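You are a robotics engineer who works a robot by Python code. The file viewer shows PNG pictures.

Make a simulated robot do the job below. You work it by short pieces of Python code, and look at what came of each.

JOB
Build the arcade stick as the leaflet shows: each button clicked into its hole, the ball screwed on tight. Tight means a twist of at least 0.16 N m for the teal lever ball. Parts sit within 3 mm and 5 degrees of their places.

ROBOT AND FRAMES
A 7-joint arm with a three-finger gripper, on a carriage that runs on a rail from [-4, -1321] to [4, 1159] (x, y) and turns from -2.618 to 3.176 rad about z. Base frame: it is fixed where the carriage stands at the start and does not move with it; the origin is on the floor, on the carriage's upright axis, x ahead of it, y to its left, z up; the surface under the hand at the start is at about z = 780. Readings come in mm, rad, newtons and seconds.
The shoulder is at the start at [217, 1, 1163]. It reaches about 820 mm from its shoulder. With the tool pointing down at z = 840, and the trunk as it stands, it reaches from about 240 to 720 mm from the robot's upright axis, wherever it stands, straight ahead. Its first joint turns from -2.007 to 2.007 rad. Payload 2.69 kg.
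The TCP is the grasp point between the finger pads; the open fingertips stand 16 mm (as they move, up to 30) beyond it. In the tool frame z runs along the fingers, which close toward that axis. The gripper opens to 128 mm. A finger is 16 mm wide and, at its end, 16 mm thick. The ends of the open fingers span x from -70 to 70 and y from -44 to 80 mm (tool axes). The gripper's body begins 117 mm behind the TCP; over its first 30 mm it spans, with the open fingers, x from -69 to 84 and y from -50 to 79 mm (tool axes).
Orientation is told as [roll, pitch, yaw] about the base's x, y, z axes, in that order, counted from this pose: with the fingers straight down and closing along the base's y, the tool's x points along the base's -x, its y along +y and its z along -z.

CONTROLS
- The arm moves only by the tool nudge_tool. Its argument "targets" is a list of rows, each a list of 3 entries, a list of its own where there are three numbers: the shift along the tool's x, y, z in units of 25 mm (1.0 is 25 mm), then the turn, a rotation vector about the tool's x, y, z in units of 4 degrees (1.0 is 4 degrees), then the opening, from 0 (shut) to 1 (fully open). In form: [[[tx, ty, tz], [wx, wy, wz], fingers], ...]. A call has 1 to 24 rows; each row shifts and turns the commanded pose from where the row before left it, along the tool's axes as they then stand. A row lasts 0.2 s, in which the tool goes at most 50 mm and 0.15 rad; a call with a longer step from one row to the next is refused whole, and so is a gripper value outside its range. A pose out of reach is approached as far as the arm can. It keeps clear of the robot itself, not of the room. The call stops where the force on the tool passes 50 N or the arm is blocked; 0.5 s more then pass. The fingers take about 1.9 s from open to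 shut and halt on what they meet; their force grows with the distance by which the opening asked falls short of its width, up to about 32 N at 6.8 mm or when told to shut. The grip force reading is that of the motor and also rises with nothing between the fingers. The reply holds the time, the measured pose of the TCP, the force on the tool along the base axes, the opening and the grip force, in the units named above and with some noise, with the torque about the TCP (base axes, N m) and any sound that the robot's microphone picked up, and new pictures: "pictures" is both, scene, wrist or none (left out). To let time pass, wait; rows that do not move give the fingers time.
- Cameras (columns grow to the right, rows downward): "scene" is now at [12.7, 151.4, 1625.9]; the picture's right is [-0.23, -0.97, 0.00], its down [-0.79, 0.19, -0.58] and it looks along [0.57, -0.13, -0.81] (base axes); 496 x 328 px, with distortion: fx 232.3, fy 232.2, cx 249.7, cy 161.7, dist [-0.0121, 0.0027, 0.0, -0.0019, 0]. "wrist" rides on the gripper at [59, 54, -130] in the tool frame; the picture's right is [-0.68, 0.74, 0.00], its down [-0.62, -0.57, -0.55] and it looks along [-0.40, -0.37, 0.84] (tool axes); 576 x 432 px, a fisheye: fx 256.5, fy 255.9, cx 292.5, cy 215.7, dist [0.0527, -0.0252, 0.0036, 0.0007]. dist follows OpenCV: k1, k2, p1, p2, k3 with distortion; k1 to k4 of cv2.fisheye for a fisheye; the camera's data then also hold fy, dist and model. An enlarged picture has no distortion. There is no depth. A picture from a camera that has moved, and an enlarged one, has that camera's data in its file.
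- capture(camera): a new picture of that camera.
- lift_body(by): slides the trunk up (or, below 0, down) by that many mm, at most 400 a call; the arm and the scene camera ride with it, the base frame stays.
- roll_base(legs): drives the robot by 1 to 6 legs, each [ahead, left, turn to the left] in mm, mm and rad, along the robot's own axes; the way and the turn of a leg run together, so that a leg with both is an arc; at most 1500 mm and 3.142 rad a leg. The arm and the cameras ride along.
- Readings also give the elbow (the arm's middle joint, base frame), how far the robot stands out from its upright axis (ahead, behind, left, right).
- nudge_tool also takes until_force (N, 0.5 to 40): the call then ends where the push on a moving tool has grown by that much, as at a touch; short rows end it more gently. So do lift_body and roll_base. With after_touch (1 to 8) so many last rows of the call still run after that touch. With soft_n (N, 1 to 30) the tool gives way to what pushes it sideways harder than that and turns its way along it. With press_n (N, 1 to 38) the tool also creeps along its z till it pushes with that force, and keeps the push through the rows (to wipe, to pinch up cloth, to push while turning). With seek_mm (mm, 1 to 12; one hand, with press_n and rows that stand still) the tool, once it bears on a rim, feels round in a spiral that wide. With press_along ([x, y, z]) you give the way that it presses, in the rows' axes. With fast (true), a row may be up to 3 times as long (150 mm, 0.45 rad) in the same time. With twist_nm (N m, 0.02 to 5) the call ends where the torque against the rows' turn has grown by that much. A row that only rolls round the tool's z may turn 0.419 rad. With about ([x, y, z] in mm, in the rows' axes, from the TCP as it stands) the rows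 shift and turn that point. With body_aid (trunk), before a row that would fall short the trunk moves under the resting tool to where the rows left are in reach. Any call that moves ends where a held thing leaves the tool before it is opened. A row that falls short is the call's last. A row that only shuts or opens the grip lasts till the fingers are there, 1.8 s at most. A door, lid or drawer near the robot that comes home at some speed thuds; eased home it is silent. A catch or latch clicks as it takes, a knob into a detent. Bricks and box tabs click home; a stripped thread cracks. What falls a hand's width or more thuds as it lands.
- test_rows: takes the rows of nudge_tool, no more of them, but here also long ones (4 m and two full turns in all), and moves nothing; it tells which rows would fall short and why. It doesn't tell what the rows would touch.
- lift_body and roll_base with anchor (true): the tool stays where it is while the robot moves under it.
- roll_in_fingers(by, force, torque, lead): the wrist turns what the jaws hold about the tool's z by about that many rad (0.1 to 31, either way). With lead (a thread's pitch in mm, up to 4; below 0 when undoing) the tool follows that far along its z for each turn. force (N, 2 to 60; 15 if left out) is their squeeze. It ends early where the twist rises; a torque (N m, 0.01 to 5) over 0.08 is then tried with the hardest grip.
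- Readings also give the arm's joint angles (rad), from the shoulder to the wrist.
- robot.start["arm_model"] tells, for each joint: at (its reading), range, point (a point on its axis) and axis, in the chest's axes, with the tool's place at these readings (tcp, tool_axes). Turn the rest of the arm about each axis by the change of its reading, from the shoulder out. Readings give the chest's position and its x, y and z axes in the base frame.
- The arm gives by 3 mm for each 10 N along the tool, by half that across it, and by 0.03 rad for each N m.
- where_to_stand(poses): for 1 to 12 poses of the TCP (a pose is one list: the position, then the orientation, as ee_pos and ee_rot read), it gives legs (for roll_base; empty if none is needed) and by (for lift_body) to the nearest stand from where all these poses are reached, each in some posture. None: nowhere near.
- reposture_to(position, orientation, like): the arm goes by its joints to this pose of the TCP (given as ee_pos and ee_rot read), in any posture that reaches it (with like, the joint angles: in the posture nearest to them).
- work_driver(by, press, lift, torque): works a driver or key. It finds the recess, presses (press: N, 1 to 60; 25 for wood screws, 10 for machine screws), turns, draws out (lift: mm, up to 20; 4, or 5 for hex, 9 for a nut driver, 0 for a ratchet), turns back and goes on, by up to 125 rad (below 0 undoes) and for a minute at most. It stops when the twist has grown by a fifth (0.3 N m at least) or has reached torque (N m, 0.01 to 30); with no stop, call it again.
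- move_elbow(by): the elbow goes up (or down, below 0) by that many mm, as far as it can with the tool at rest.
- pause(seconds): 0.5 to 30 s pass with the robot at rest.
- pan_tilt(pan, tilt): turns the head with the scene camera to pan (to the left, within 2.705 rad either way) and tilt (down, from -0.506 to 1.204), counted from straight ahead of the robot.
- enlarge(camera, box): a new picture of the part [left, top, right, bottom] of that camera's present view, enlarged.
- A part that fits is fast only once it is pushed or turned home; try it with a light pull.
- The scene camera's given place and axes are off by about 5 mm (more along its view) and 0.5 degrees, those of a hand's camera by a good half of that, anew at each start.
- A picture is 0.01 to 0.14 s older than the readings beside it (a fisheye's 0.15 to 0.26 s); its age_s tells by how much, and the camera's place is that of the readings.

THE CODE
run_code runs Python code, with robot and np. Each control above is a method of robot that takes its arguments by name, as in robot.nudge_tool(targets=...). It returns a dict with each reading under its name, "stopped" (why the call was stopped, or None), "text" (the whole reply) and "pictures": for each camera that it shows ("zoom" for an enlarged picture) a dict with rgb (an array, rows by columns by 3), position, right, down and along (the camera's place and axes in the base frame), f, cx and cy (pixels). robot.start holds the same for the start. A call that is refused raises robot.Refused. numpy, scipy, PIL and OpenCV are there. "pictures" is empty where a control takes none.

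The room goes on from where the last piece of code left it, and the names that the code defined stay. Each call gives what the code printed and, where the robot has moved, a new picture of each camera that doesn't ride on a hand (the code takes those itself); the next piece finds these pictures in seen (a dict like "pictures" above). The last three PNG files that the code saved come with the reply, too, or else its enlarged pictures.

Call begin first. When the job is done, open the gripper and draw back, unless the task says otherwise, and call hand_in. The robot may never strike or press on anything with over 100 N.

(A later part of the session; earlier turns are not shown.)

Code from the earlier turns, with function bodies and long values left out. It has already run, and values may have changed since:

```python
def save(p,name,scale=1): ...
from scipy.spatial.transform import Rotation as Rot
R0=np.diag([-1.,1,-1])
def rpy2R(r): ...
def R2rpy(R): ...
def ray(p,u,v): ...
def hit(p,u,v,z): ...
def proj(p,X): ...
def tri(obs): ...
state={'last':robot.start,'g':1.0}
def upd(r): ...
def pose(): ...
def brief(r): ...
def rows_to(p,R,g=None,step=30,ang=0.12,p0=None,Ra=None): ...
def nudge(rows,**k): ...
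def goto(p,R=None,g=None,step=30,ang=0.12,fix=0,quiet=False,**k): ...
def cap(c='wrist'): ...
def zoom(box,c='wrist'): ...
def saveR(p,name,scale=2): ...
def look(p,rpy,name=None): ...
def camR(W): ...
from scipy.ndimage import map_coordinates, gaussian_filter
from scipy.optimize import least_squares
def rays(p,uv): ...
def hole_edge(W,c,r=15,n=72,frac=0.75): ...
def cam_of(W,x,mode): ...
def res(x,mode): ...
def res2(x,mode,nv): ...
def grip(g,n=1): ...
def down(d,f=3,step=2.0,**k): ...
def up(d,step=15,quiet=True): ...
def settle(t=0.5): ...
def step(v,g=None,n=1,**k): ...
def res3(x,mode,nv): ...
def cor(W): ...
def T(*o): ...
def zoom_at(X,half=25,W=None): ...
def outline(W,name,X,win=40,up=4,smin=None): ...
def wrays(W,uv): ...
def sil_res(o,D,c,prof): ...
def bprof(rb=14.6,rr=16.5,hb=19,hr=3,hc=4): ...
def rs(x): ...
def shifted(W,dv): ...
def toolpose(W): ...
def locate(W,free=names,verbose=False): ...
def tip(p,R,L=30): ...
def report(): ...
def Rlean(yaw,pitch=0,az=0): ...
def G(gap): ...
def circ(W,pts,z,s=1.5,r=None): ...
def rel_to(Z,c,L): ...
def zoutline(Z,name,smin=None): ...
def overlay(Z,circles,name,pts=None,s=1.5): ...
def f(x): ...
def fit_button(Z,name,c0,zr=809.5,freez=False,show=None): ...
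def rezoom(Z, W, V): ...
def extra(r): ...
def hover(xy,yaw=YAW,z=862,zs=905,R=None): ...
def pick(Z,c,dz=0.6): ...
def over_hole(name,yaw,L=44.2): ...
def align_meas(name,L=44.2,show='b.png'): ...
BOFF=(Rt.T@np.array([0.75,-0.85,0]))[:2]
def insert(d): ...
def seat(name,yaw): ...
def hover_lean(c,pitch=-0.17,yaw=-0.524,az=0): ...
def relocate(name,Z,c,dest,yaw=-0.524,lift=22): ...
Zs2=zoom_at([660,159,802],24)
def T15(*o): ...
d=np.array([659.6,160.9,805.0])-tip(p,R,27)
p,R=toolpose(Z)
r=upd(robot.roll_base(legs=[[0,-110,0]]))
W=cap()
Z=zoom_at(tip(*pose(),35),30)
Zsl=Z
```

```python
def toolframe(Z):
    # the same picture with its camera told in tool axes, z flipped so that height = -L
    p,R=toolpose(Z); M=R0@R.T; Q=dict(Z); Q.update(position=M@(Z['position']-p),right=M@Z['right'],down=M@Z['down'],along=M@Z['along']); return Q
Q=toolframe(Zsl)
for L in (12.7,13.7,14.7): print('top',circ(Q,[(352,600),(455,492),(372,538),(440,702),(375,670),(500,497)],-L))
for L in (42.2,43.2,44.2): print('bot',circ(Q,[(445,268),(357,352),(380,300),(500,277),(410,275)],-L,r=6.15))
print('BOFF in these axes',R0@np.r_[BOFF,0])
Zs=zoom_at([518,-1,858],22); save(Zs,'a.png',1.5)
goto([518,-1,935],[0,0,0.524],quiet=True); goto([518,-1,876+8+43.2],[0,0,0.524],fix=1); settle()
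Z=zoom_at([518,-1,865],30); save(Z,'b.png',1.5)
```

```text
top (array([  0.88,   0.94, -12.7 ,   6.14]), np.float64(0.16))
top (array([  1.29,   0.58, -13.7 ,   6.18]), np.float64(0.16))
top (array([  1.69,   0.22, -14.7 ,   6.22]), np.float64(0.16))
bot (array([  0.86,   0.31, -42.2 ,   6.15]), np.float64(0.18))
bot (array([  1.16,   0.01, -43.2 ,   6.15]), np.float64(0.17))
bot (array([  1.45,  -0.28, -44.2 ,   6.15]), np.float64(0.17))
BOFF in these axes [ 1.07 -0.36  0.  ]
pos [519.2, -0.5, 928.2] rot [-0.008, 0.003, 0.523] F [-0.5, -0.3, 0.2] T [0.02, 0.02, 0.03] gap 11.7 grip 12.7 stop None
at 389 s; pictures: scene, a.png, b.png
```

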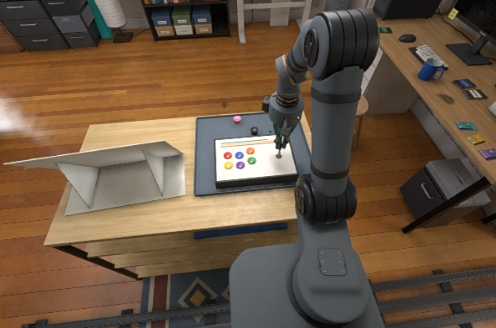

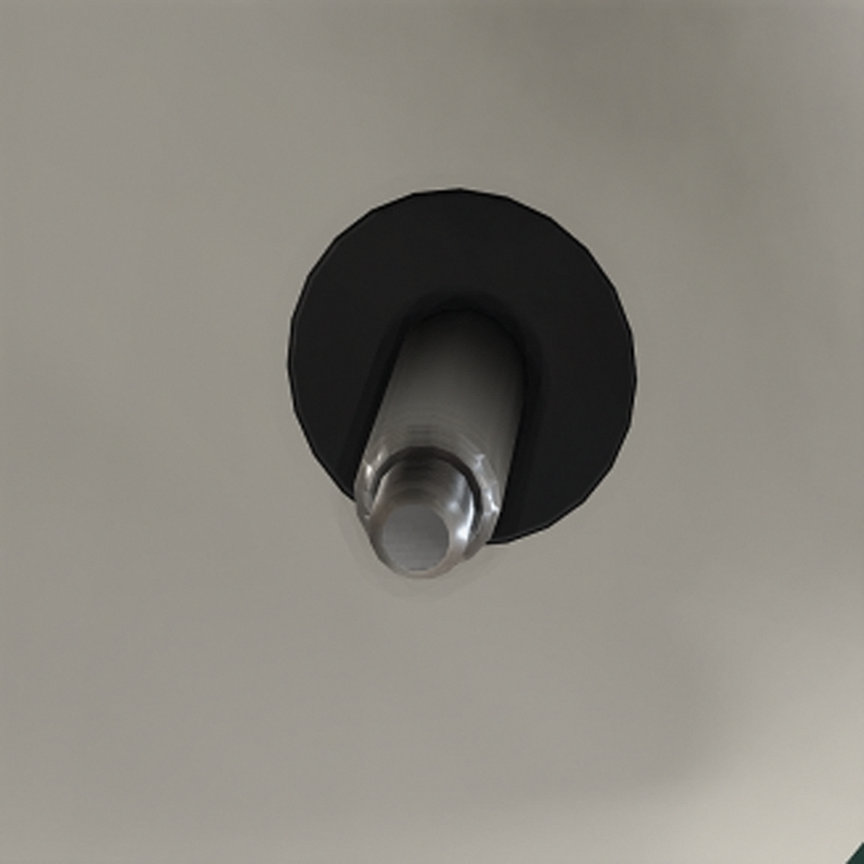

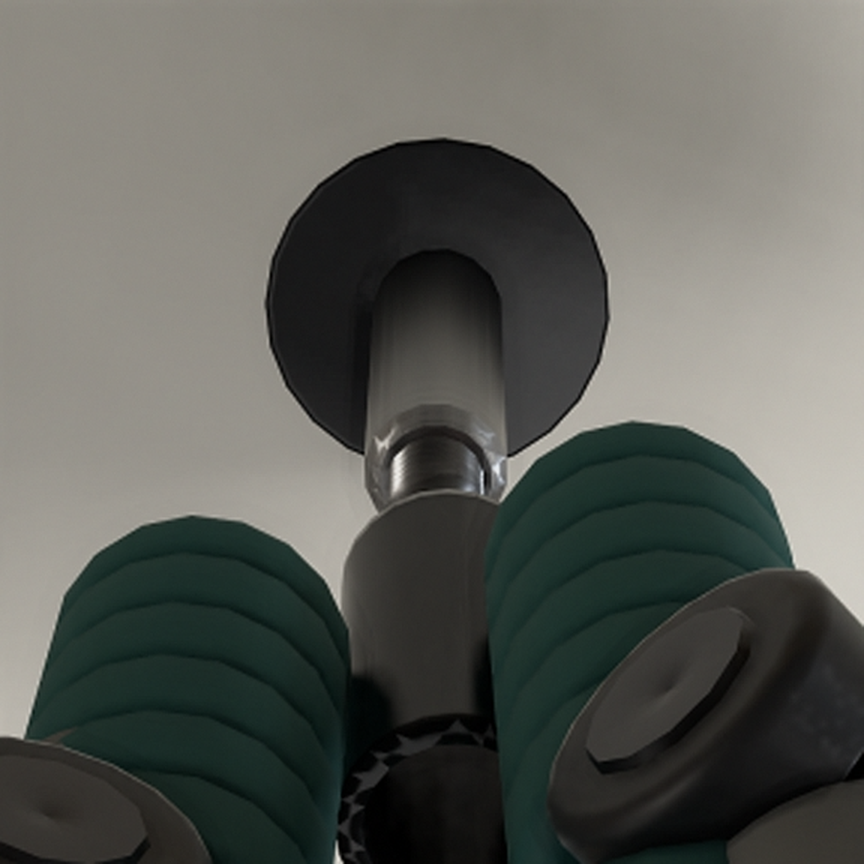

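```python
ZD=840.6
def disc_fit(Z,c0,r0=12,z=ZD,span=115,fixr=None,win=4):
    g=gaussian_filter(Z['rgb'].astype(float).mean(2),0.8); a0=np.arctan2(*(Z['position'][:2]-np.array(c0[:2]))[::-1]); PP=[]
    for a in a0+np.radians(np.linspace(-span,span,70)):
        rs=np.arange(r0+win,r0-win,-0.02); P=np.c_[c0[0]+rs*np.cos(a),c0[1]+rs*np.sin(a),np.full(len(rs),z)]; uv=proj(Z,P)
        if uv.min()<1 or uv.max()>g.shape[0]-2: continue
        v=map_coordinates(g,[uv[:,1],uv[:,0]],order=1); dv=np.gradient(gaussian_filter(v,3)); i=np.argmin(dv)
        if v[:20].mean()>60 and dv[i]<-1: PP.append(P[i,:2])
    PP=np.array(PP)
    if fixr: s=least_squares(lambda x:np.linalg.norm(PP-x,axis=1)-fixr,np.array(c0[:2],float),loss='cauchy',f_scale=0.1); x=np.r_[s.x,fixr]
    else: s=least_squares(lambda x:np.linalg.norm(PP-x[:2],axis=1)-x[2],np.r_[c0[:2],r0],loss='cauchy',f_scale=0.1); x=s.x
    print('disc',x,len(PP),np.median(abs(s.fun)).round(3)); return np.r_[x[:2],z],x[2]
c1,r1=disc_fit(Zs,[518,-1]); c2,r2=disc_fit(Z,[518,-1])
for z in (874,876,878): print('top',hit(Zs,416/1.5,536/1.5,z))
for z in (866,868,870): print('shoulder',circ(Zs,[(355,495),(502,495),(428,425),(378,440),(478,440)],z))
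print('shaft foot',circ(Z,[(437,250),(374,305),(501,305),(395,267),(480,267)],ZD))
p,R=toolpose(Z); SOFF=R0@np.array([1.15,0.05,0]); b=p+R@(SOFF+[0,0,43.2]); print('sleeve bottom',b,'delta',c2-b,R2rpy(R)*1000)
```

```text
disc [518.08  -0.98  11.96] 70 0.026
disc [518.2   -0.44  11.95] 70 0.023
top [519.07  -1.46 874.  ]
top [518.51  -1.12 876.  ]
top [517.95  -0.77 878.  ]
shoulder (array([519.13,  -1.37, 866.  ,   4.61]), np.float64(0.17))
shoulder (array([518.6 ,  -1.04, 868.  ,   4.57]), np.float64(0.17))
shoulder (array([518.06,  -0.71, 870.  ,   4.52]), np.float64(0.17))
shaft foot (array([518.48,  -0.48, 840.6 ,   4.45]), np.float64(0.05))
sleeve bottom [519.61   0.03 883.95] delta [ -1.41  -0.47 -43.35] [ -6.61   2.2  520.55]
at 389 s; pictures: none, as the robot has not moved
```

```python
def servo_shaft(off,L,zb,R_des,show='b.png',tol=0.35,it=4,meas=None):
    for i in range(it):
        settle(); Z=zoom_at([518,-1,858],32); c,_=(meas(Z) if meas else disc_fit(Z,[518,-0.7],fixr=11.96)); p,R=toolpose(Z); b=p+R@(off+[0,0,L]); d=c-b
        print('delta',d[:2],'bottom z',b[2].round(1),'F',state['last']['mean force'],R2rpy(R)*1000)
        if np.hypot(*d[:2])<tol or i==it-1: break
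        step([d[0]*0.9,d[1]*0.9,0])
    if show: save(Z,show,1.5)
    return d,b
p,R=pose(); goto(p+[-1.2,-0.4,-3],[0,0,0.524])
d,b=servo_shaft(SOFF,43.2,0,None)
r=down(b[2]-873,f=2,step=1.0); brief(r)
d,b=servo_shaft(SOFF,43.2,0,None)
```

```text
pos [517.5, -2.2, 924.9] rot [0.0, -0.003, 0.525] F [-0.2, -0.3, -0.9] T [-0.03, -0.02, -0.01] gap 11.7 grip 13.7 stop None
disc [518.59  -1.63  11.96] 70 0.025
delta [0.22 0.03] bottom z 881.6 F [0.09, 0.23, -0.06] [  0.99  -2.65 519.97]
pos [517.3, -2.0, 915.6] rot [0.0, -0.005, 0.525] F [0.5, -0.4, 0.1] T [0.01, 0.03, 0.0] gap 11.7 grip 13.4 stop None
disc [517.76  -0.38  11.96] 64 0.023
delta [ 0.66 -0.21] bottom z 872.3 F [-0.22, -0.28, 0.42] [  0.39  -3.07 520.39]
disc [517.75  -0.39  11.96] 64 0.026
delta [ 0.65 -0.23] bottom z 872.3 F [0.17, 0.14, -0.35] [  0.39  -3.07 520.44]
disc [517.75  -0.39  11.96] 64 0.025
delta [ 0.65 -0.22] bottom z 872.3 F [-0.21, -0.36, -0.11] [  0.39  -3.07 520.44]
disc [517.65  -1.26  11.96] 66 0.029
delta [-1.07 -0.09] bottom z 871.6 F [0.0, 0.17, -0.05] [ -0.1   -3.55 520.77]
at 396 s; pictures: scene, b.png
```

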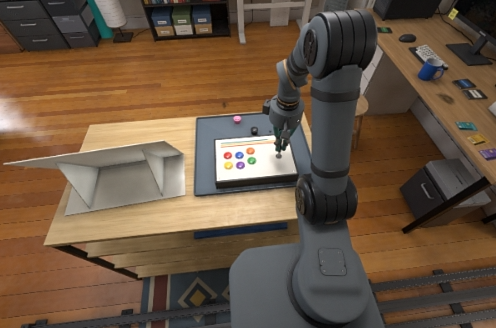

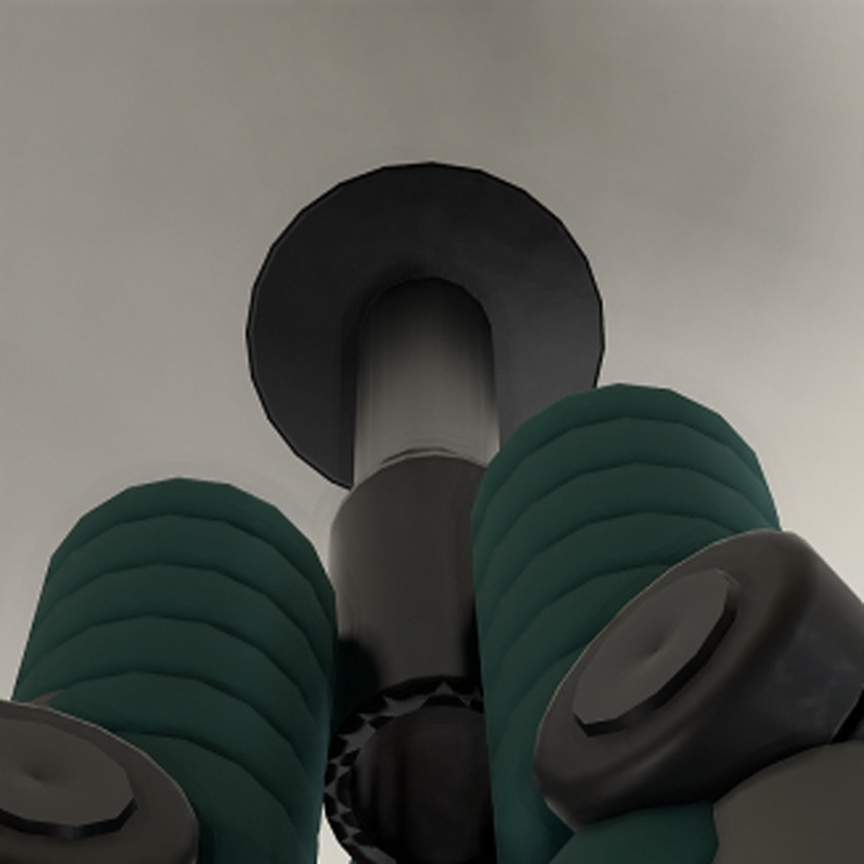

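```python
r=step([-0.9,-0.1,-1.2]); brief(r)
r=down(10,f=3,step=0.8); brief(r); d,b=servo_shaft(SOFF,43.2,0,None,it=1)
```

```text
pos [515.9, -1.0, 913.7] rot [-0.001, -0.005, 0.525] F [0.2, 0.3, -0.5] T [0.0, -0.01, 0.01] gap 11.7 grip 13.3 stop None
pos [518.0, -2.8, 903.9] rot [0.002, -0.003, 0.525] F [0.6, 2.3, -1.0] T [0.06, -0.02, -0.03] gap 11.7 grip 14.0 stop None
disc [518.76  -0.02  11.96] 58 0.023
delta [0.03 0.41] bottom z 860.6 F [0.4, 2.22, 0.53] [  3.3   -4.9  520.87]
at 400 s; pictures: scene, b.png
```

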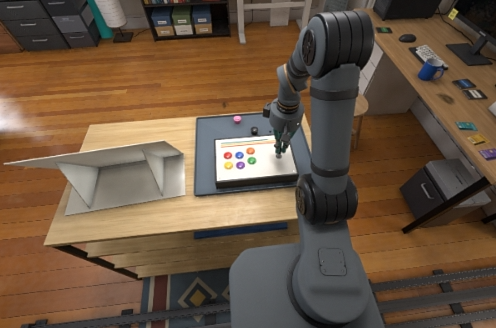

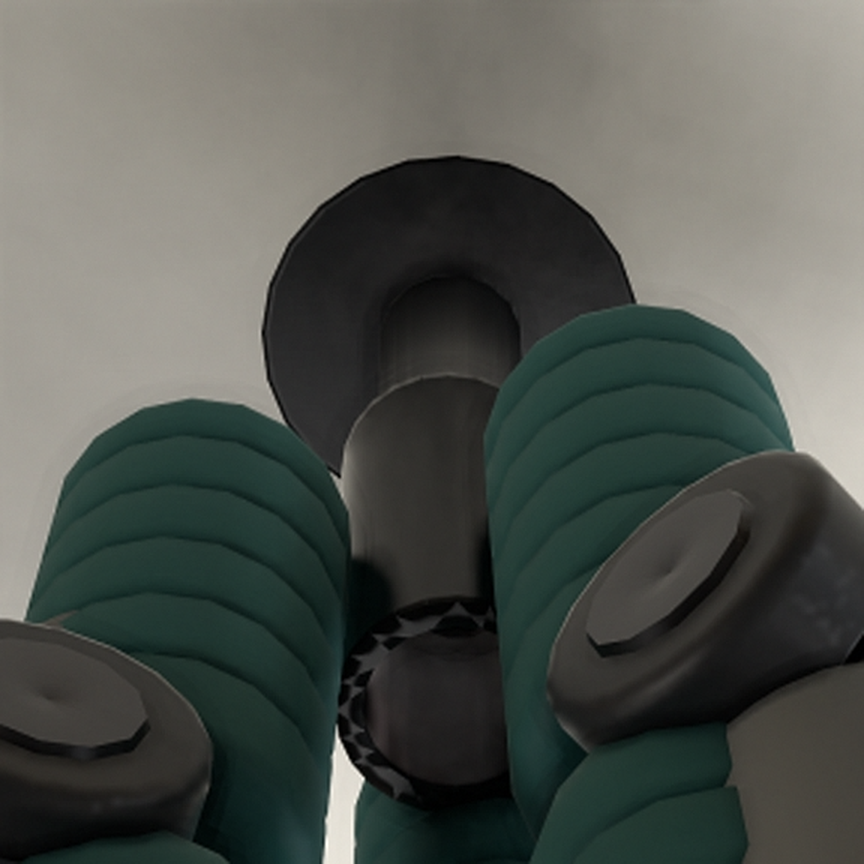

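```python
r=step([0.1,0.7,-1.0])
r=down(23,f=5,step=1.0); brief(r); extra(r); r=settle(); print(r['mean force'])
r=grip(G(24)); r=step([0,0,45],n=5); brief(r); grip(G(60)); settle()
Zk=zoom_at([518,-1,858],24); save(Zk,'b.png',1.5)
```

```text
pos [517.4, -1.9, 883.5] rot [-0.001, -0.002, 0.525] F [0.3, -0.1, 0.9] T [-0.01, 0.02, -0.01] gap 11.7 grip 13.8 stop stopped in row 22: the force on the tool changed by as much as was asked; the commanded pose now lies on the row's line, as far along as the tool got
   >> ["stopped in row 22: the force on the tool changed by as much as was asked; the commanded pose now lies on the row's line, as far along as the tool got"]
[-0.02, -0.03, 0.58]
pos [517.5, -1.9, 883.5] rot [-0.001, -0.002, 0.525] F [0.5, -0.8, 0.0] T [-0.02, -0.01, -0.04] gap 24.1 grip 0.2 stop None
pos [516.8, -0.6, 928.3] rot [-0.001, -0.004, 0.528] F [0.4, 0.3, 0.7] T [-0.03, 0.03, -0.02] gap 24.1 grip 0.0 stop None
pos [516.9, -0.5, 928.3] rot [-0.001, -0.004, 0.528] F [-0.2, 0.1, -0.7] T [0.01, 0.01, 0.03] gap 59.9 grip 0.1 stop None
at 409 s; pictures: scene, b.png
```

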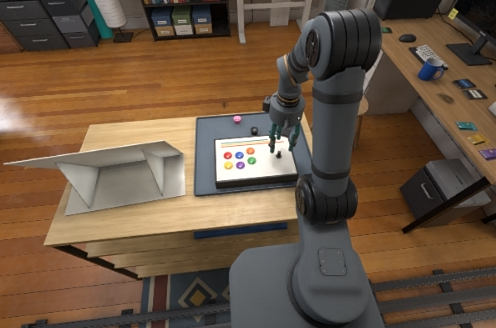

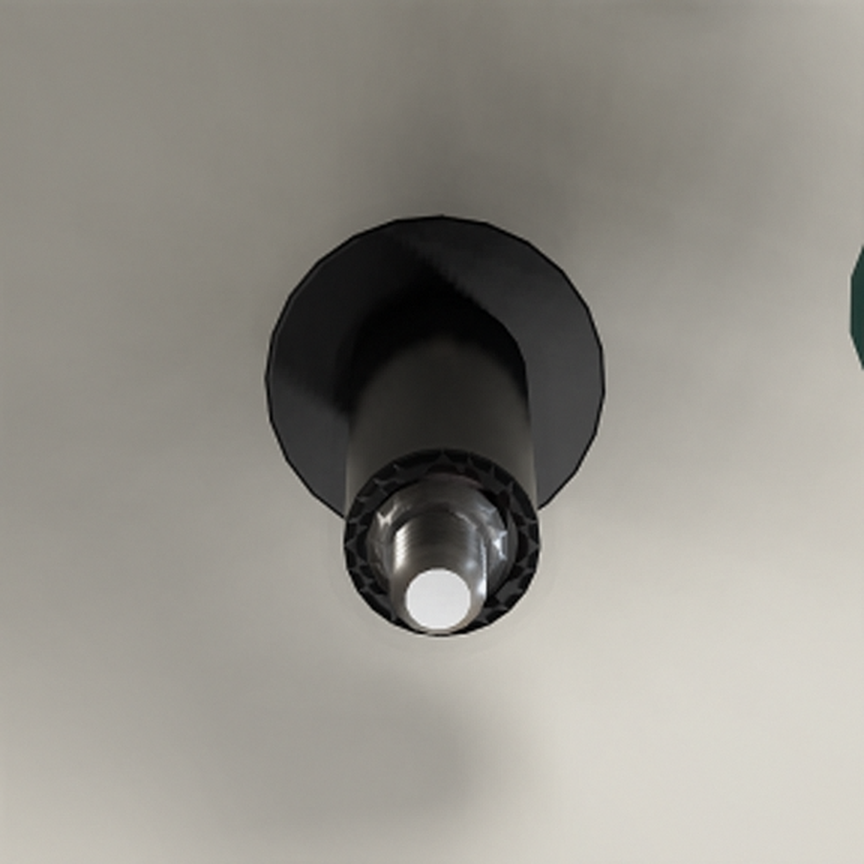

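```python
grip(1.0)
WZ=[]
def wlook(p,yaw,name,X=[700,-70,793],half=40):
    goto([p[0],p[1],max(p[2],900)],[0,0,yaw],quiet=True); goto(p,[0,0,yaw],quiet=True); settle(); Z=zoom_at(X,half); WZ.append(Z); save(Z,name,1.5); return Z
goto([640,-40,928],quiet=True)
wlook([695,-60,880],0.8,'a.png')
wlook([690,-60,880],-0.8,'b.png')
wlook([690,-60,880],-2.35,'c.png')
```

```text
pos [516.9, -0.5, 928.3] rot [-0.001, -0.004, 0.528] F [0.2, 1.1, 0.0] T [-0.02, -0.01, -0.01] gap 127.5 grip 0.6 stop None
at 422 s; pictures: scene, a.png, b.png, c.png
```

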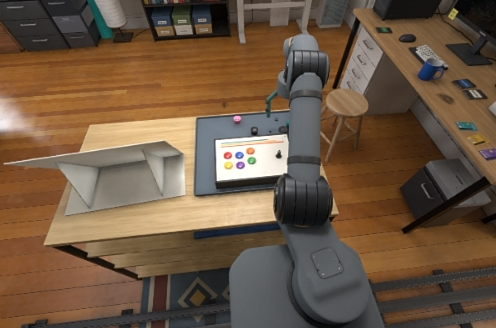

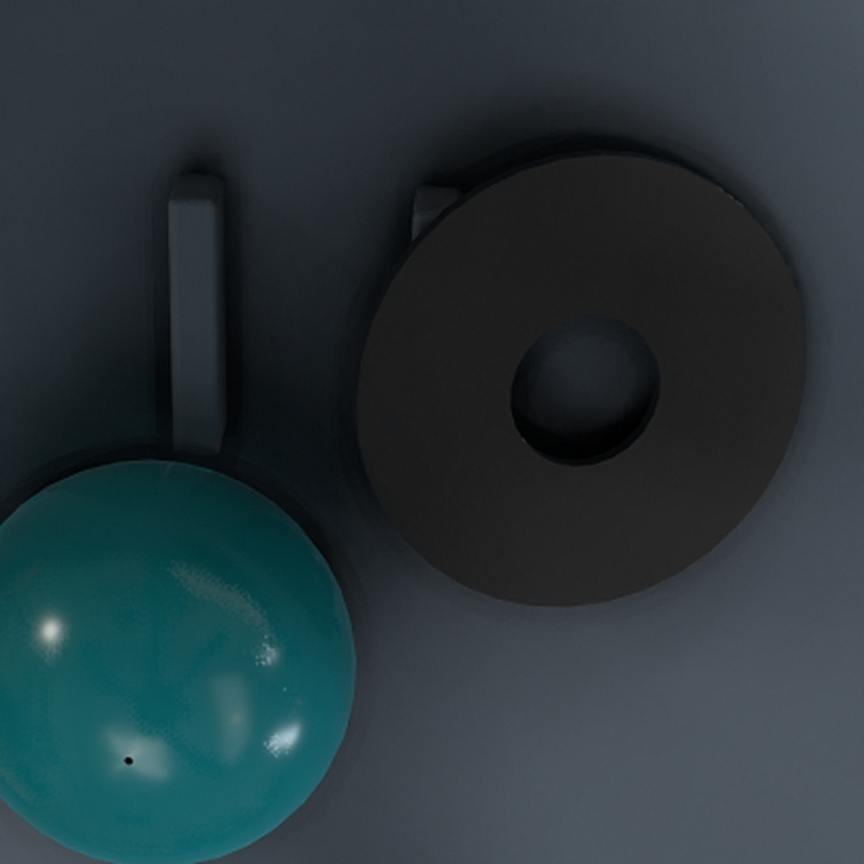

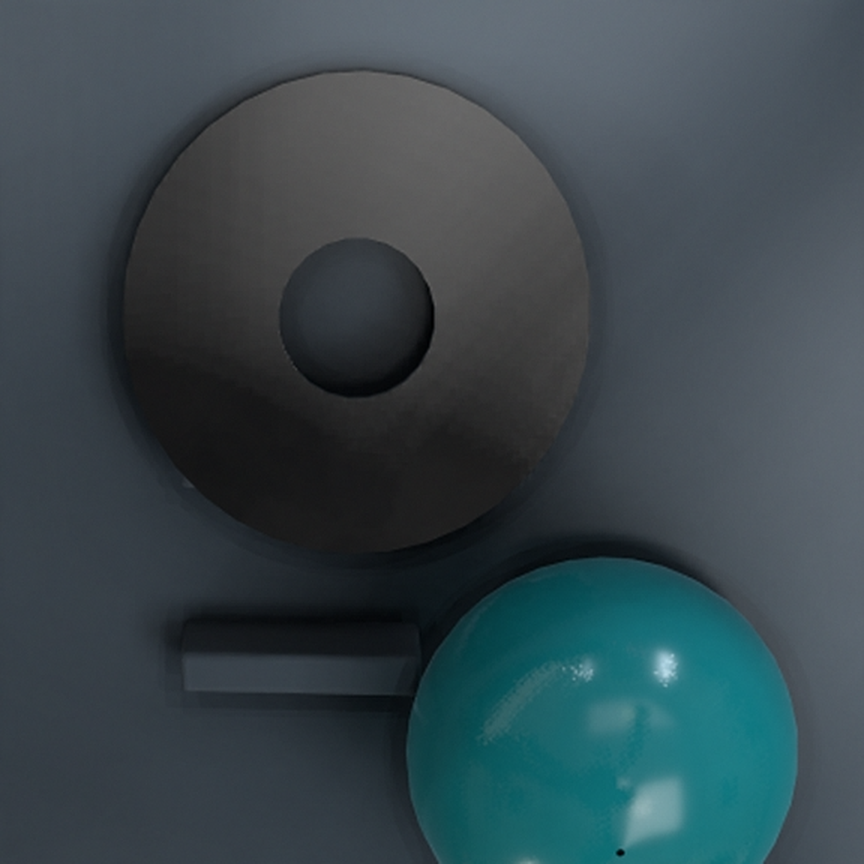

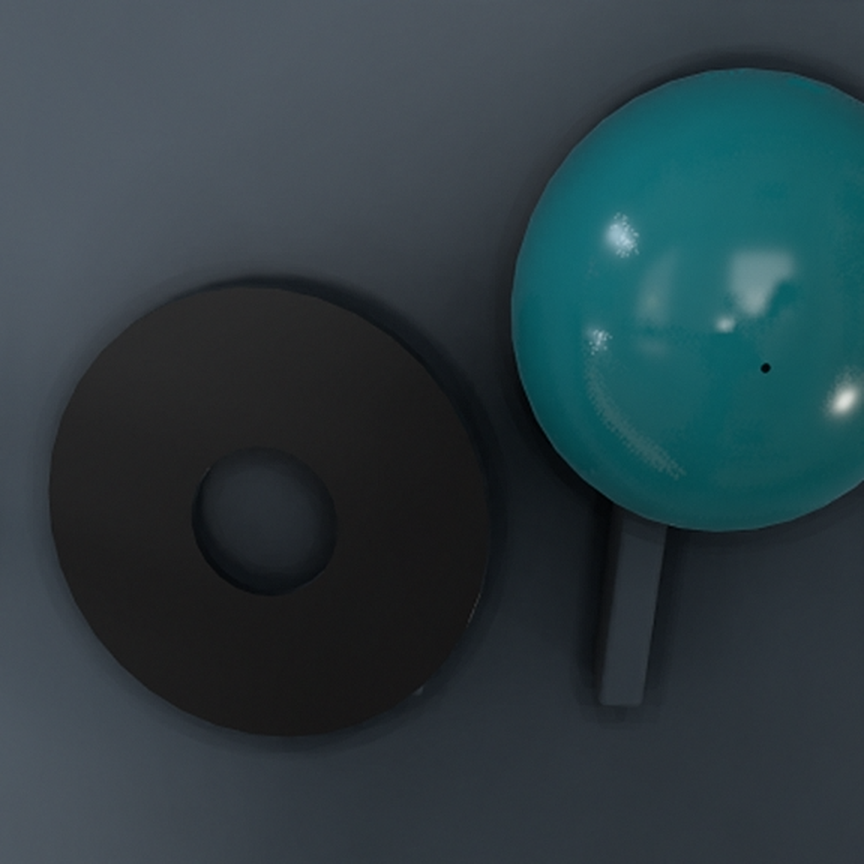

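```python
OUT=[[(605,152),(806,345),(560,605),(357,400),(415,238),(740,202),(740,520),(420,545)],[(358,69),(590,305),(355,552),(124,315),(190,143),(522,138),(525,480),(195,485)],[(250,286),(49,485),(295,736),(489,540),(105,343),(420,361),(130,668),(440,675)]]
INN=[[(511,398),(660,382),(580,465),(590,316)],[(279,318),(435,316),(358,237),(357,397)],[(192,515),(337,525),(258,447),(270,595)]]
def u15(pts): return (np.array(pts,float)+.5)/1.5-.5
def ring_res(Z,uv,c,n,r):
    D=wrays(Z,uv); o=Z['position']; P=o+D*(((c-o)@n)/(D@n))[:,None]; return np.linalg.norm(P-c,axis=1)-r
def nrm(a,b): v=np.array([a,b,1.]); return v/np.linalg.norm(v)
def fw(x):
    out=[]
    for i,Z in enumerate(WZ[:3]):
        c=x[:3]+np.r_[x[7+2*i:9+2*i],0]; n=nrm(x[3],x[4])
        out+=[ring_res(Z,u15(OUT[i]),c,n,x[5])/0.15,ring_res(Z,u15(INN[i]),c,n,x[6])/0.15]
    return np.r_[np.concatenate(out),x[7:]/0.6]
s=least_squares(fw,np.r_[694,-58,792,0,0.2,19,6.4,np.zeros(6)]); print(s.x,np.std(s.fun[:-6])*0.15); WF=s.x
print('pole',T15((WZ[0],128.5,760.5),(WZ[1],620,852.5),(WZ[2],765.5,368)))
BO=[[(155,460),(355,665),(290,520),(40,490),(290,805),(130,864)],[(603,557),(407,750),(797,750),(465,613),(740,610),(440,860)],[(745,68),(512,305),(725,531),(575,140),(575,468),(860,485)]]
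def fb(x): return np.concatenate([np.linalg.norm(np.cross(wrays(Z,u15(BO[i])),x[:3]-Z['position']),axis=1)-x[3] for i,Z in enumerate(WZ[:3])])
s=least_squares(fb,[717,-93,805,17.5]); print('ball',s.x,np.std(s.fun)); BALL=s.x
print('rib2 corner',T15((WZ[0],169,198),(WZ[1],185,690),(WZ[2],643,704)), 'rib1',hit(WZ[0],413/1.5,213/1.5,794), hit(WZ[1],418/1.5,692/1.5,794))
```

```text
[693.34 -56.85 795.24   0.     0.27  20.07   6.65  -0.16  -0.31  -0.13  -0.34   0.29   0.65] 0.1777922782669178
pole (array([716.4 , -93.23, 822.56]), [0.19, 0.53, 0.68])
ball [716.49 -93.39 804.41  17.52] 0.4265371378700716
rib2 corner (array([678.52, -92.09, 796.36]), [0.13, 0.48, 0.59]) rib1 [679.33 -72.33 794.  ] [700.14 -93.55 794.  ]
at 422 s; pictures: none, as the robot has not moved
```

```python
goto([690,-60,920],quiet=True); goto([560,50,930],[0,0,0],quiet=True); settle()
save(zoom([294,252,334,292]),'a.png',1.5); save(zoom([165,145,205,185]),'b.png',1.5)
grip(G(40)); goto([590,50,930],Rlean(-0.524,0.6),quiet=True); settle()
S=cap('scene'); u,v=proj(S,tip(*pose(),15))[0]; print(u,v)
save(zoom([u-22,v-16,u+22,v+16],'scene'),'c.png',2); print(state['last']['joint angles'])
```

```text
pos [561.4, 50.1, 930.1] rot [0.002, 0.005, -0.005] F [0.7, 0.3, 0.2] T [-0.03, 0.0, 0.0] gap 39.9 grip 0.4 stop None
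265.2106005427856 134.4690609827977
[-0.164, 0.112, 1.306, 0.333, -1.285, 2.862, -0.761]
at 432 s; pictures: scene, a.png, b.png, c.png
```

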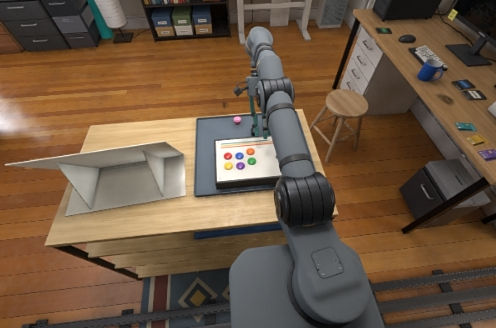

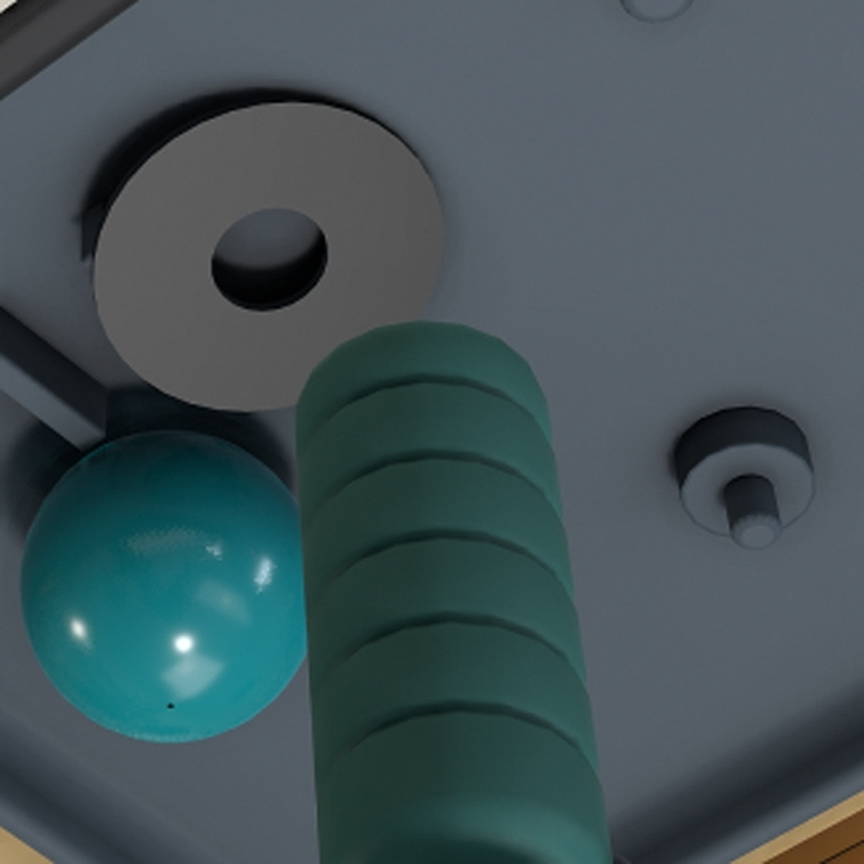

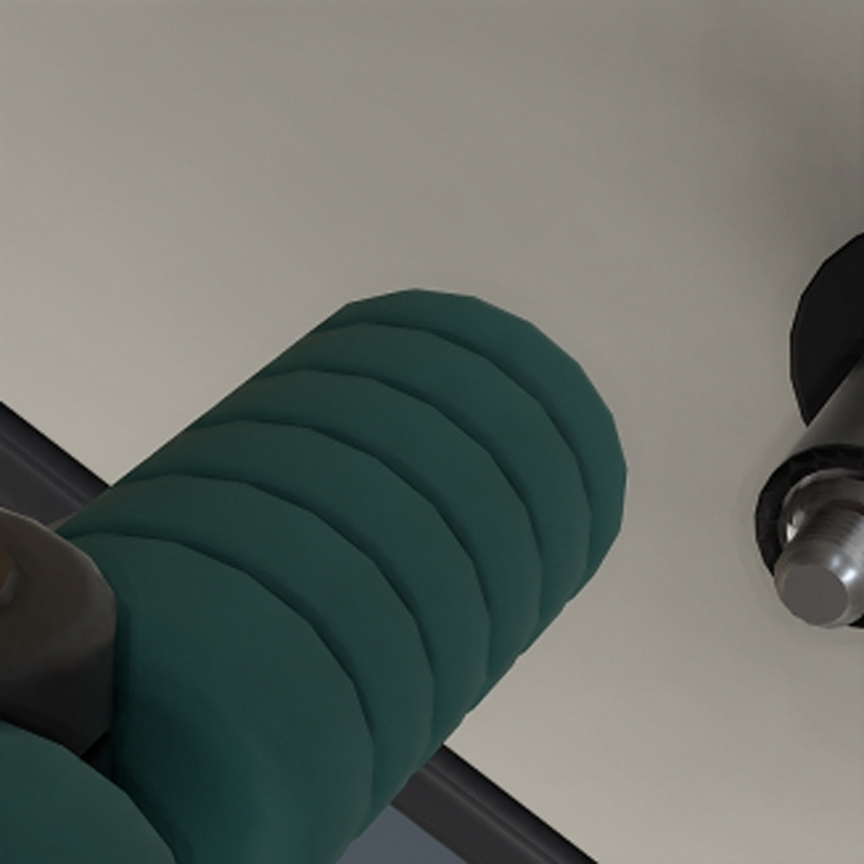

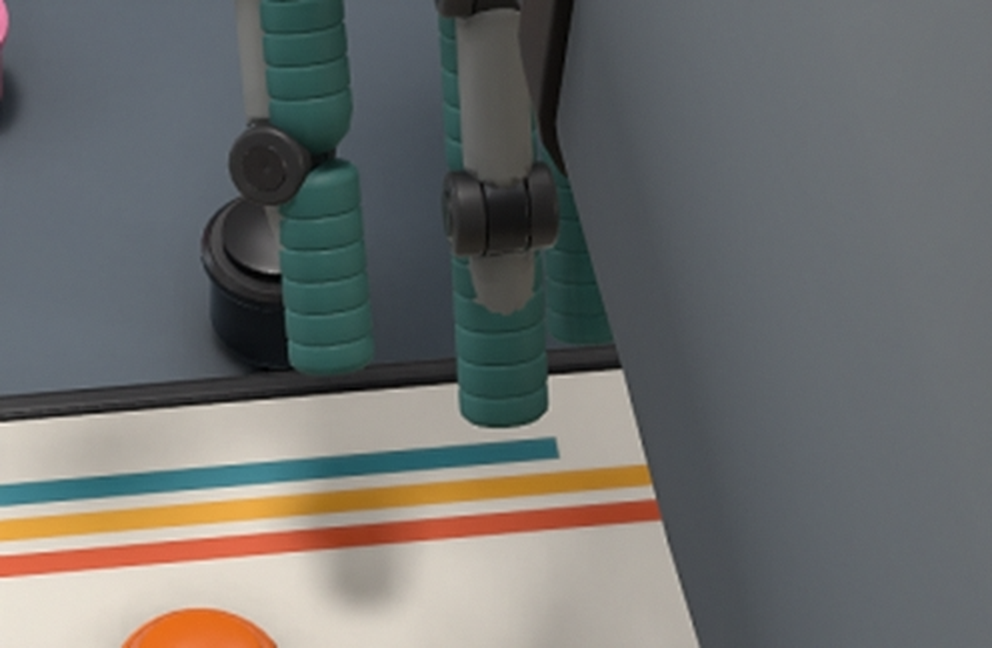

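```python
r=goto([560,30,930],[0,0,-1.047]); print(r['joint angles']); grip(G(52))
beta=np.radians(10); Rw=Rot.from_euler('x',-beta).as_matrix()@rpy2R([0,0,-1.047]); print(Rw[:,2])
tc=np.array([693.3-3.3,-56.85-2.0,788.5+3.9])
goto([690,-50,925],Rw,quiet=True)
goto(tc+[0,0,38]-Rw[:,2]*30,Rw,quiet=True)
r=goto(tc+[0,0,20]-Rw[:,2]*30,Rw,until_force=2.5); settle(); print(r['joint angles'])
Z=zoom_at([695,-62,795],58); p,R=toolpose(Z)
def fingers_xy(p,R,gap,L=30):
    return [p+R@(np.array([np.cos(a),np.sin(a),0])*(gap/2+8)+[*BOFF,L]) for a in np.radians([90,210,330])]
F=fingers_xy(p,R,52); print(np.array(F)); overlay(Z,[(f-[0,0,20],8) for f in F]+[(f,8) for f in F],'b.png')
```

```text
pos [559.3, 30.7, 929.0] rot [0.007, -0.002, -1.05] F [0.3, -0.9, 0.9] T [0.02, 0.03, 0.01] gap 39.9 grip 0.0 stop None
[-1.555, 1.81, 1.339, 0.066, -0.742, 2.147, 0.049]
pos [559.2, 31.0, 928.8] rot [0.007, -0.002, -1.05] F [0.2, 0.6, 1.1] T [-0.01, 0.03, 0.01] gap 51.9 grip 0.0 stop None
[ 0.   -0.17 -0.98]
pos [689.0, -53.8, 841.7] rot [-0.089, -0.155, -1.043] F [0.0, -0.4, 0.2] T [0.01, -0.01, 0.02] gap 51.9 grip 0.1 stop None
[-0.733, 0.944, 1.443, 0.286, -0.672, 1.644, 0.374]
[[720.14 -42.69 810.09]
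 [690.34 -92.69 819.14]
 [661.24 -42.32 809.89]]
at 439 s; pictures: scene, b.png
```

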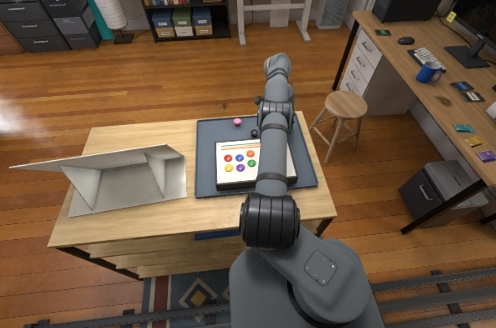

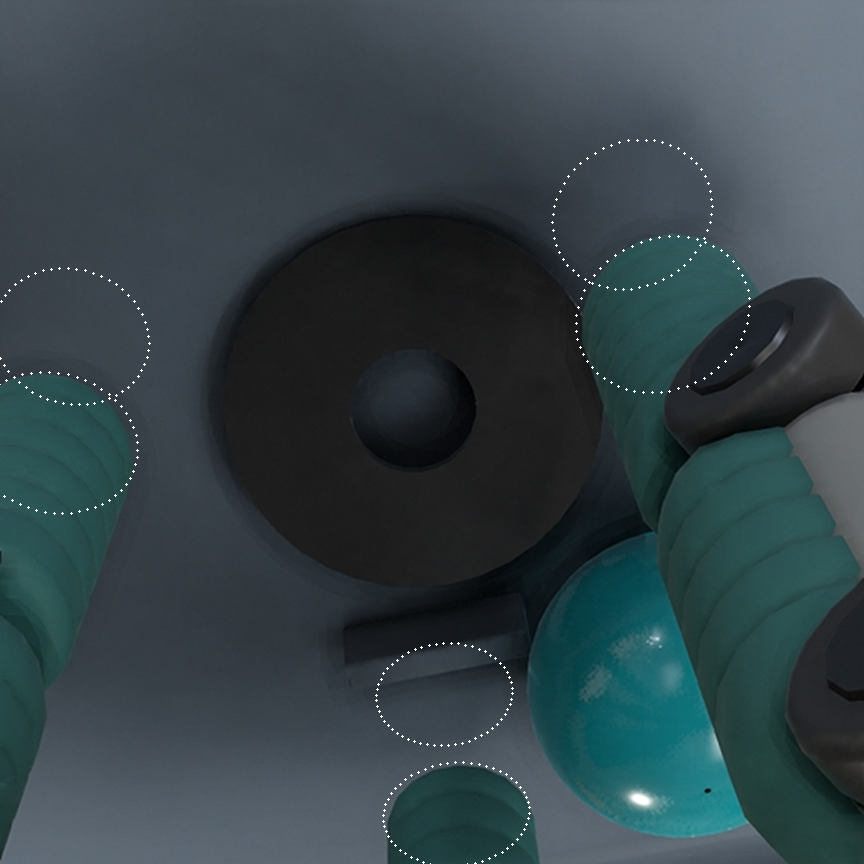

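```python
up(75); grip(G(56))
r=upd(robot.reposture_to(position=[660,-50,930],orientation=list(R2rpy(Rw)),like=[0.05,0.0,0.9,1.2,-0.3,1.1,0.5])); brief(r); print(r['joint angles'])
tc=np.array([688.0,-58.6,788.5+4.1])
goto(tc+[0,0,38]-Rw[:,2]*30,Rw,quiet=True)
r=goto(tc+[0,0,20]-Rw[:,2]*30,Rw,until_force=2.5); settle(); print(r['joint angles'])
Z=zoom_at([695,-62,795],62); p,R=toolpose(Z)
F=fingers_xy(p,R,56); print(np.array(F)); overlay(Z,[(f-[0,0,20],8) for f in F]+[(f,8) for f in F],'b.png')
```

```text
pos [688.7, -53.1, 917.2] rot [-0.087, -0.155, -1.042] F [-0.4, 0.9, 0.3] T [0.02, 0.01, 0.01] gap 56.0 grip 0.0 stop None
pos [659.6, -49.2, 930.0] rot [-0.089, -0.153, -1.043] F [0.7, -0.2, -0.1] T [-0.02, 0.02, -0.03] gap 56.0 grip 0.1 stop None
[-0.218, 0.298, 0.785, 1.295, -0.546, 1.241, 0.724]
pos [685.8, -53.1, 841.3] rot [-0.089, -0.156, -1.044] F [0.6, -0.4, 0.9] T [-0.04, -0.02, 0.03] gap 56.0 grip 0.0 stop None
[-0.202, 0.281, 1.018, 1.169, -0.52, 1.114, 0.796]
[[716.85 -42.42 808.57]
 [685.27 -95.36 818.02]
 [654.48 -41.99 808.38]]
at 446 s; pictures: scene, b.png
```

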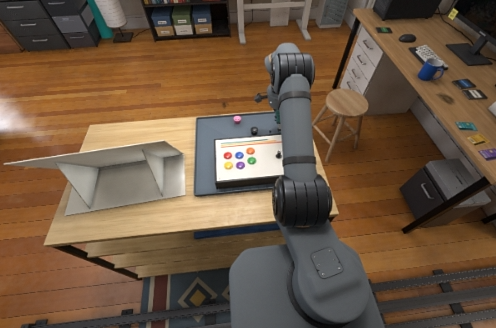

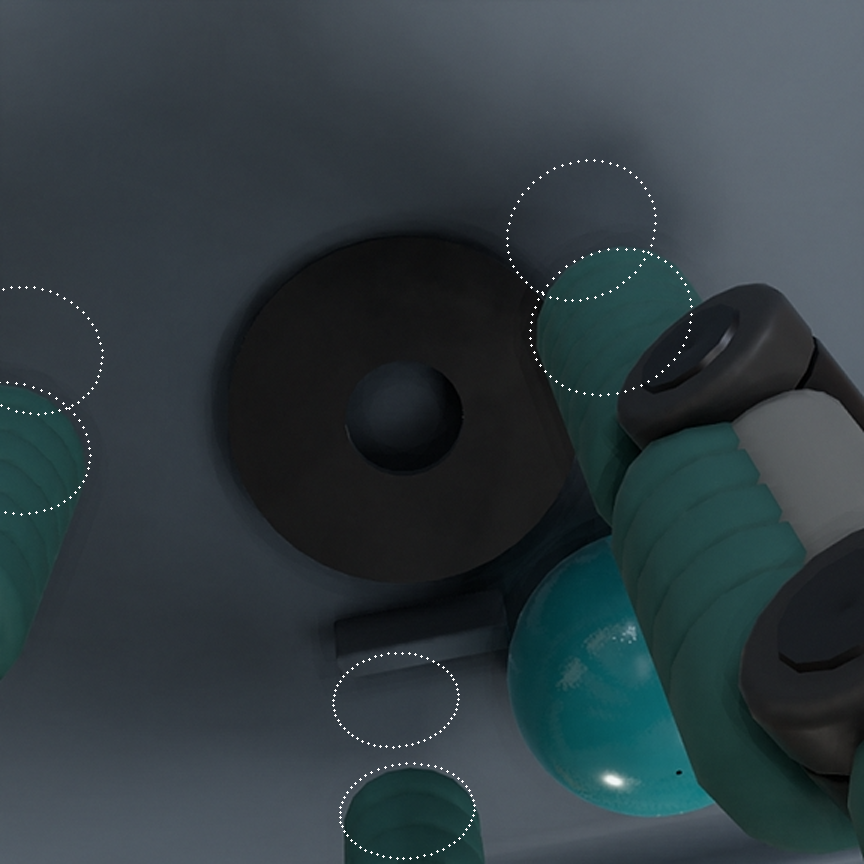

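```python
step([3.3,0.3,-1.0]); r=down(10,f=2,step=1.25); brief(r); settle()
Z=zoom_at([695,-62,795],64); p,R=toolpose(Z)
F=fingers_xy(p,R,56); print(np.array(F)); dz=F[0][2]-789.5; overlay(Z,[(f-[0,0,dz],8) for f in F]+[(f,8) for f in F],'b.png')
```

```text
pos [689.0, -53.8, 831.7] rot [-0.088, -0.155, -1.043] F [-0.9, 0.5, 0.5] T [-0.03, 0.01, 0.03] gap 56.0 grip 0.0 stop None
[[722.2  -40.91 797.99]
 [690.72 -93.9  807.52]
 [659.83 -40.59 797.82]]
at 449 s; pictures: scene, b.png
```

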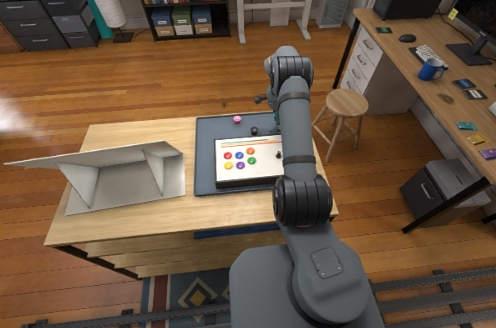

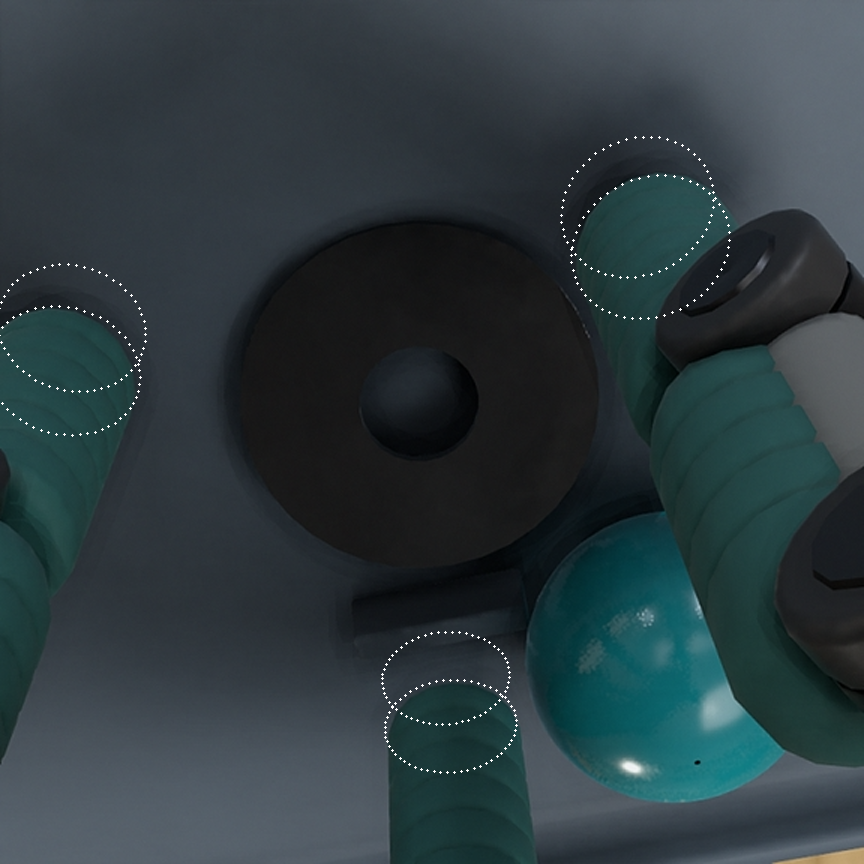

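```python
step([-0.8,-0.4,-1.2]); r=down(12,f=2.5,step=0.8); brief(r); r=settle(); print(r['mean force'])
for i in range(4):
    if r['mean force'][2]>2.5: break
    step([0,0,-0.6]); r=settle(); brief(r); print(r['mean force'])
Z=zoom_at([695,-62,795],64); p,R=toolpose(Z)
F=fingers_xy(p,R,56); print(np.array(F)); overlay(Z,[(f,8) for f in F],'b.png')
```

```text
pos [690.3, -52.7, 821.0] rot [-0.088, -0.155, -1.043] F [0.7, 0.7, 0.3] T [0.0, -0.01, 0.0] gap 56.0 grip 0.1 stop stopped in row 15: the force on the tool changed by as much as was asked; the commanded pose now lies on the row's line, as far along as the tool got
[0.14, 0.08, 0.09]
pos [690.3, -52.7, 821.0] rot [-0.088, -0.153, -1.043] F [0.2, 0.1, 2.1] T [0.05, 0.05, -0.03] gap 56.0 grip 0.0 stop None
[0.35, -0.12, 2.47]
pos [690.3, -52.7, 820.9] rot [-0.088, -0.153, -1.043] F [-0.4, -0.3, 2.1] T [0.01, 0.04, -0.02] gap 56.0 grip 0.0 stop None
[0.59, 0.04, 2.53]
[[720.31 -41.33 788.47]
 [688.83 -94.35 797.89]
 [657.94 -41.   788.41]]
at 455 s; pictures: scene, b.png
```

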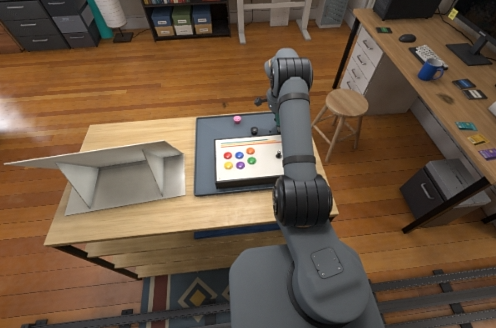

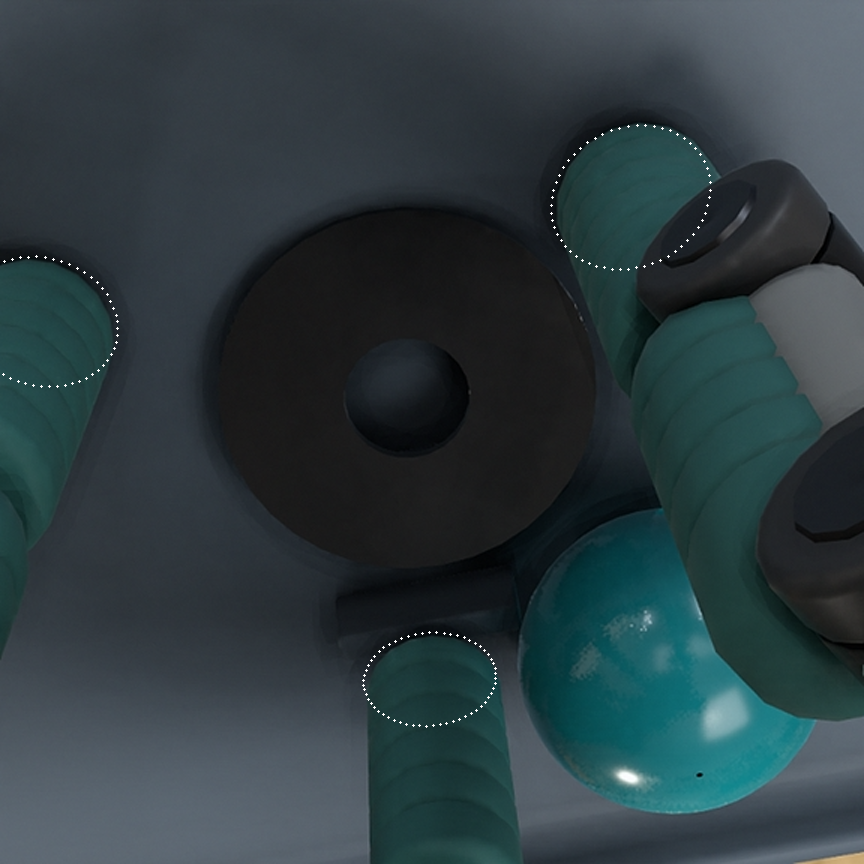

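```python
r=step([0,0,-0.3],g=G(50),n=4); r=settle(); brief(r); print(r['mean force'])
r=step([0,0,-0.3],g=G(44),n=4); r=settle(); brief(r); print(r['mean force'])
Z=zoom_at([695,-62,795],56); save(Z,'a.png',1.5)
```

```text
pos [688.8, -53.2, 821.5] rot [-0.091, -0.155, -1.043] F [-1.0, -0.5, 2.3] T [0.08, 0.03, 0.03] gap 49.6 grip 0.1 stop None
[-0.53, 0.46, 2.92]
pos [690.1, -54.3, 821.0] rot [-0.088, -0.153, -1.042] F [0.1, 0.8, 4.7] T [0.1, 0.02, 0.0] gap 44.1 grip 0.0 stop None
[0.02, 1.53, 3.93]
at 458 s; pictures: scene, a.png
```

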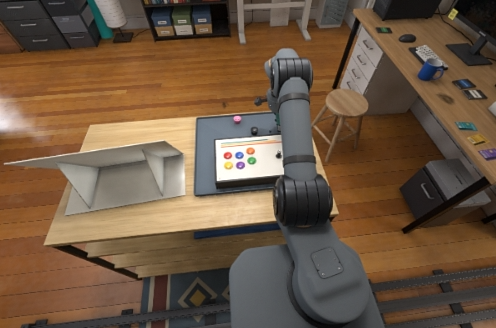

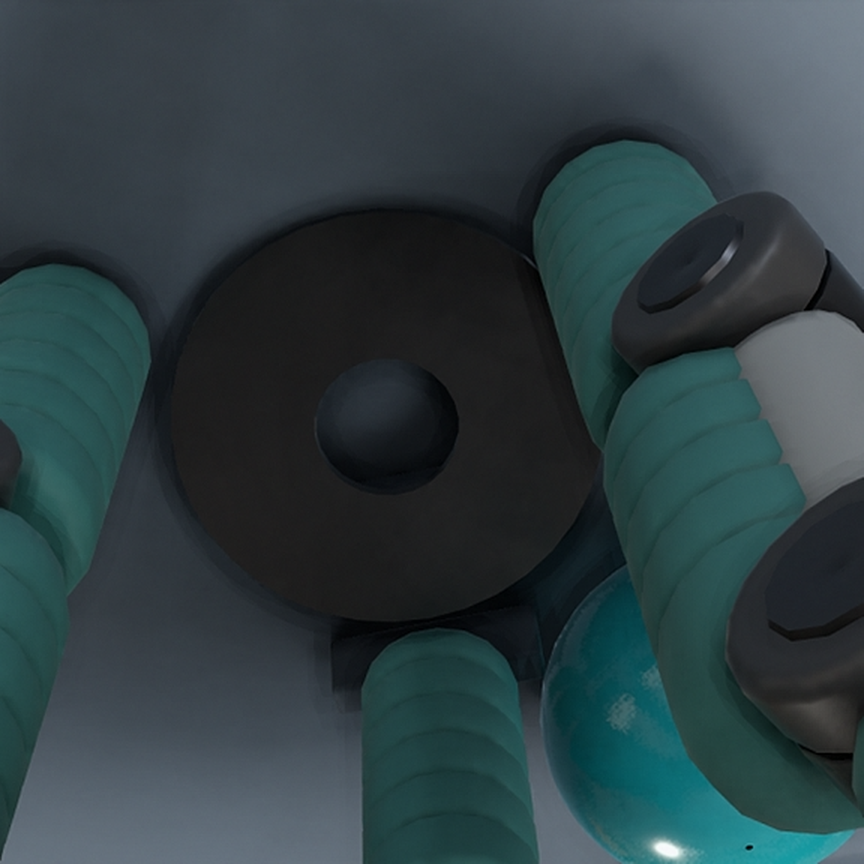

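```python
r=step([0,0,0],g=G(35.5),n=5); r=settle(); brief(r); print(r['mean force'])
Z=zoom_at([692,-62,795],50); save(Z,'a.png',1.5)
```

```text
pos [690.1, -54.1, 820.8] rot [-0.091, -0.152, -1.038] F [-1.3, 1.3, 2.9] T [0.1, -0.02, -0.01] gap 38.1 grip 9.1 stop None
[-0.84, 1.54, 2.86]
at 460 s; pictures: scene, a.png
```

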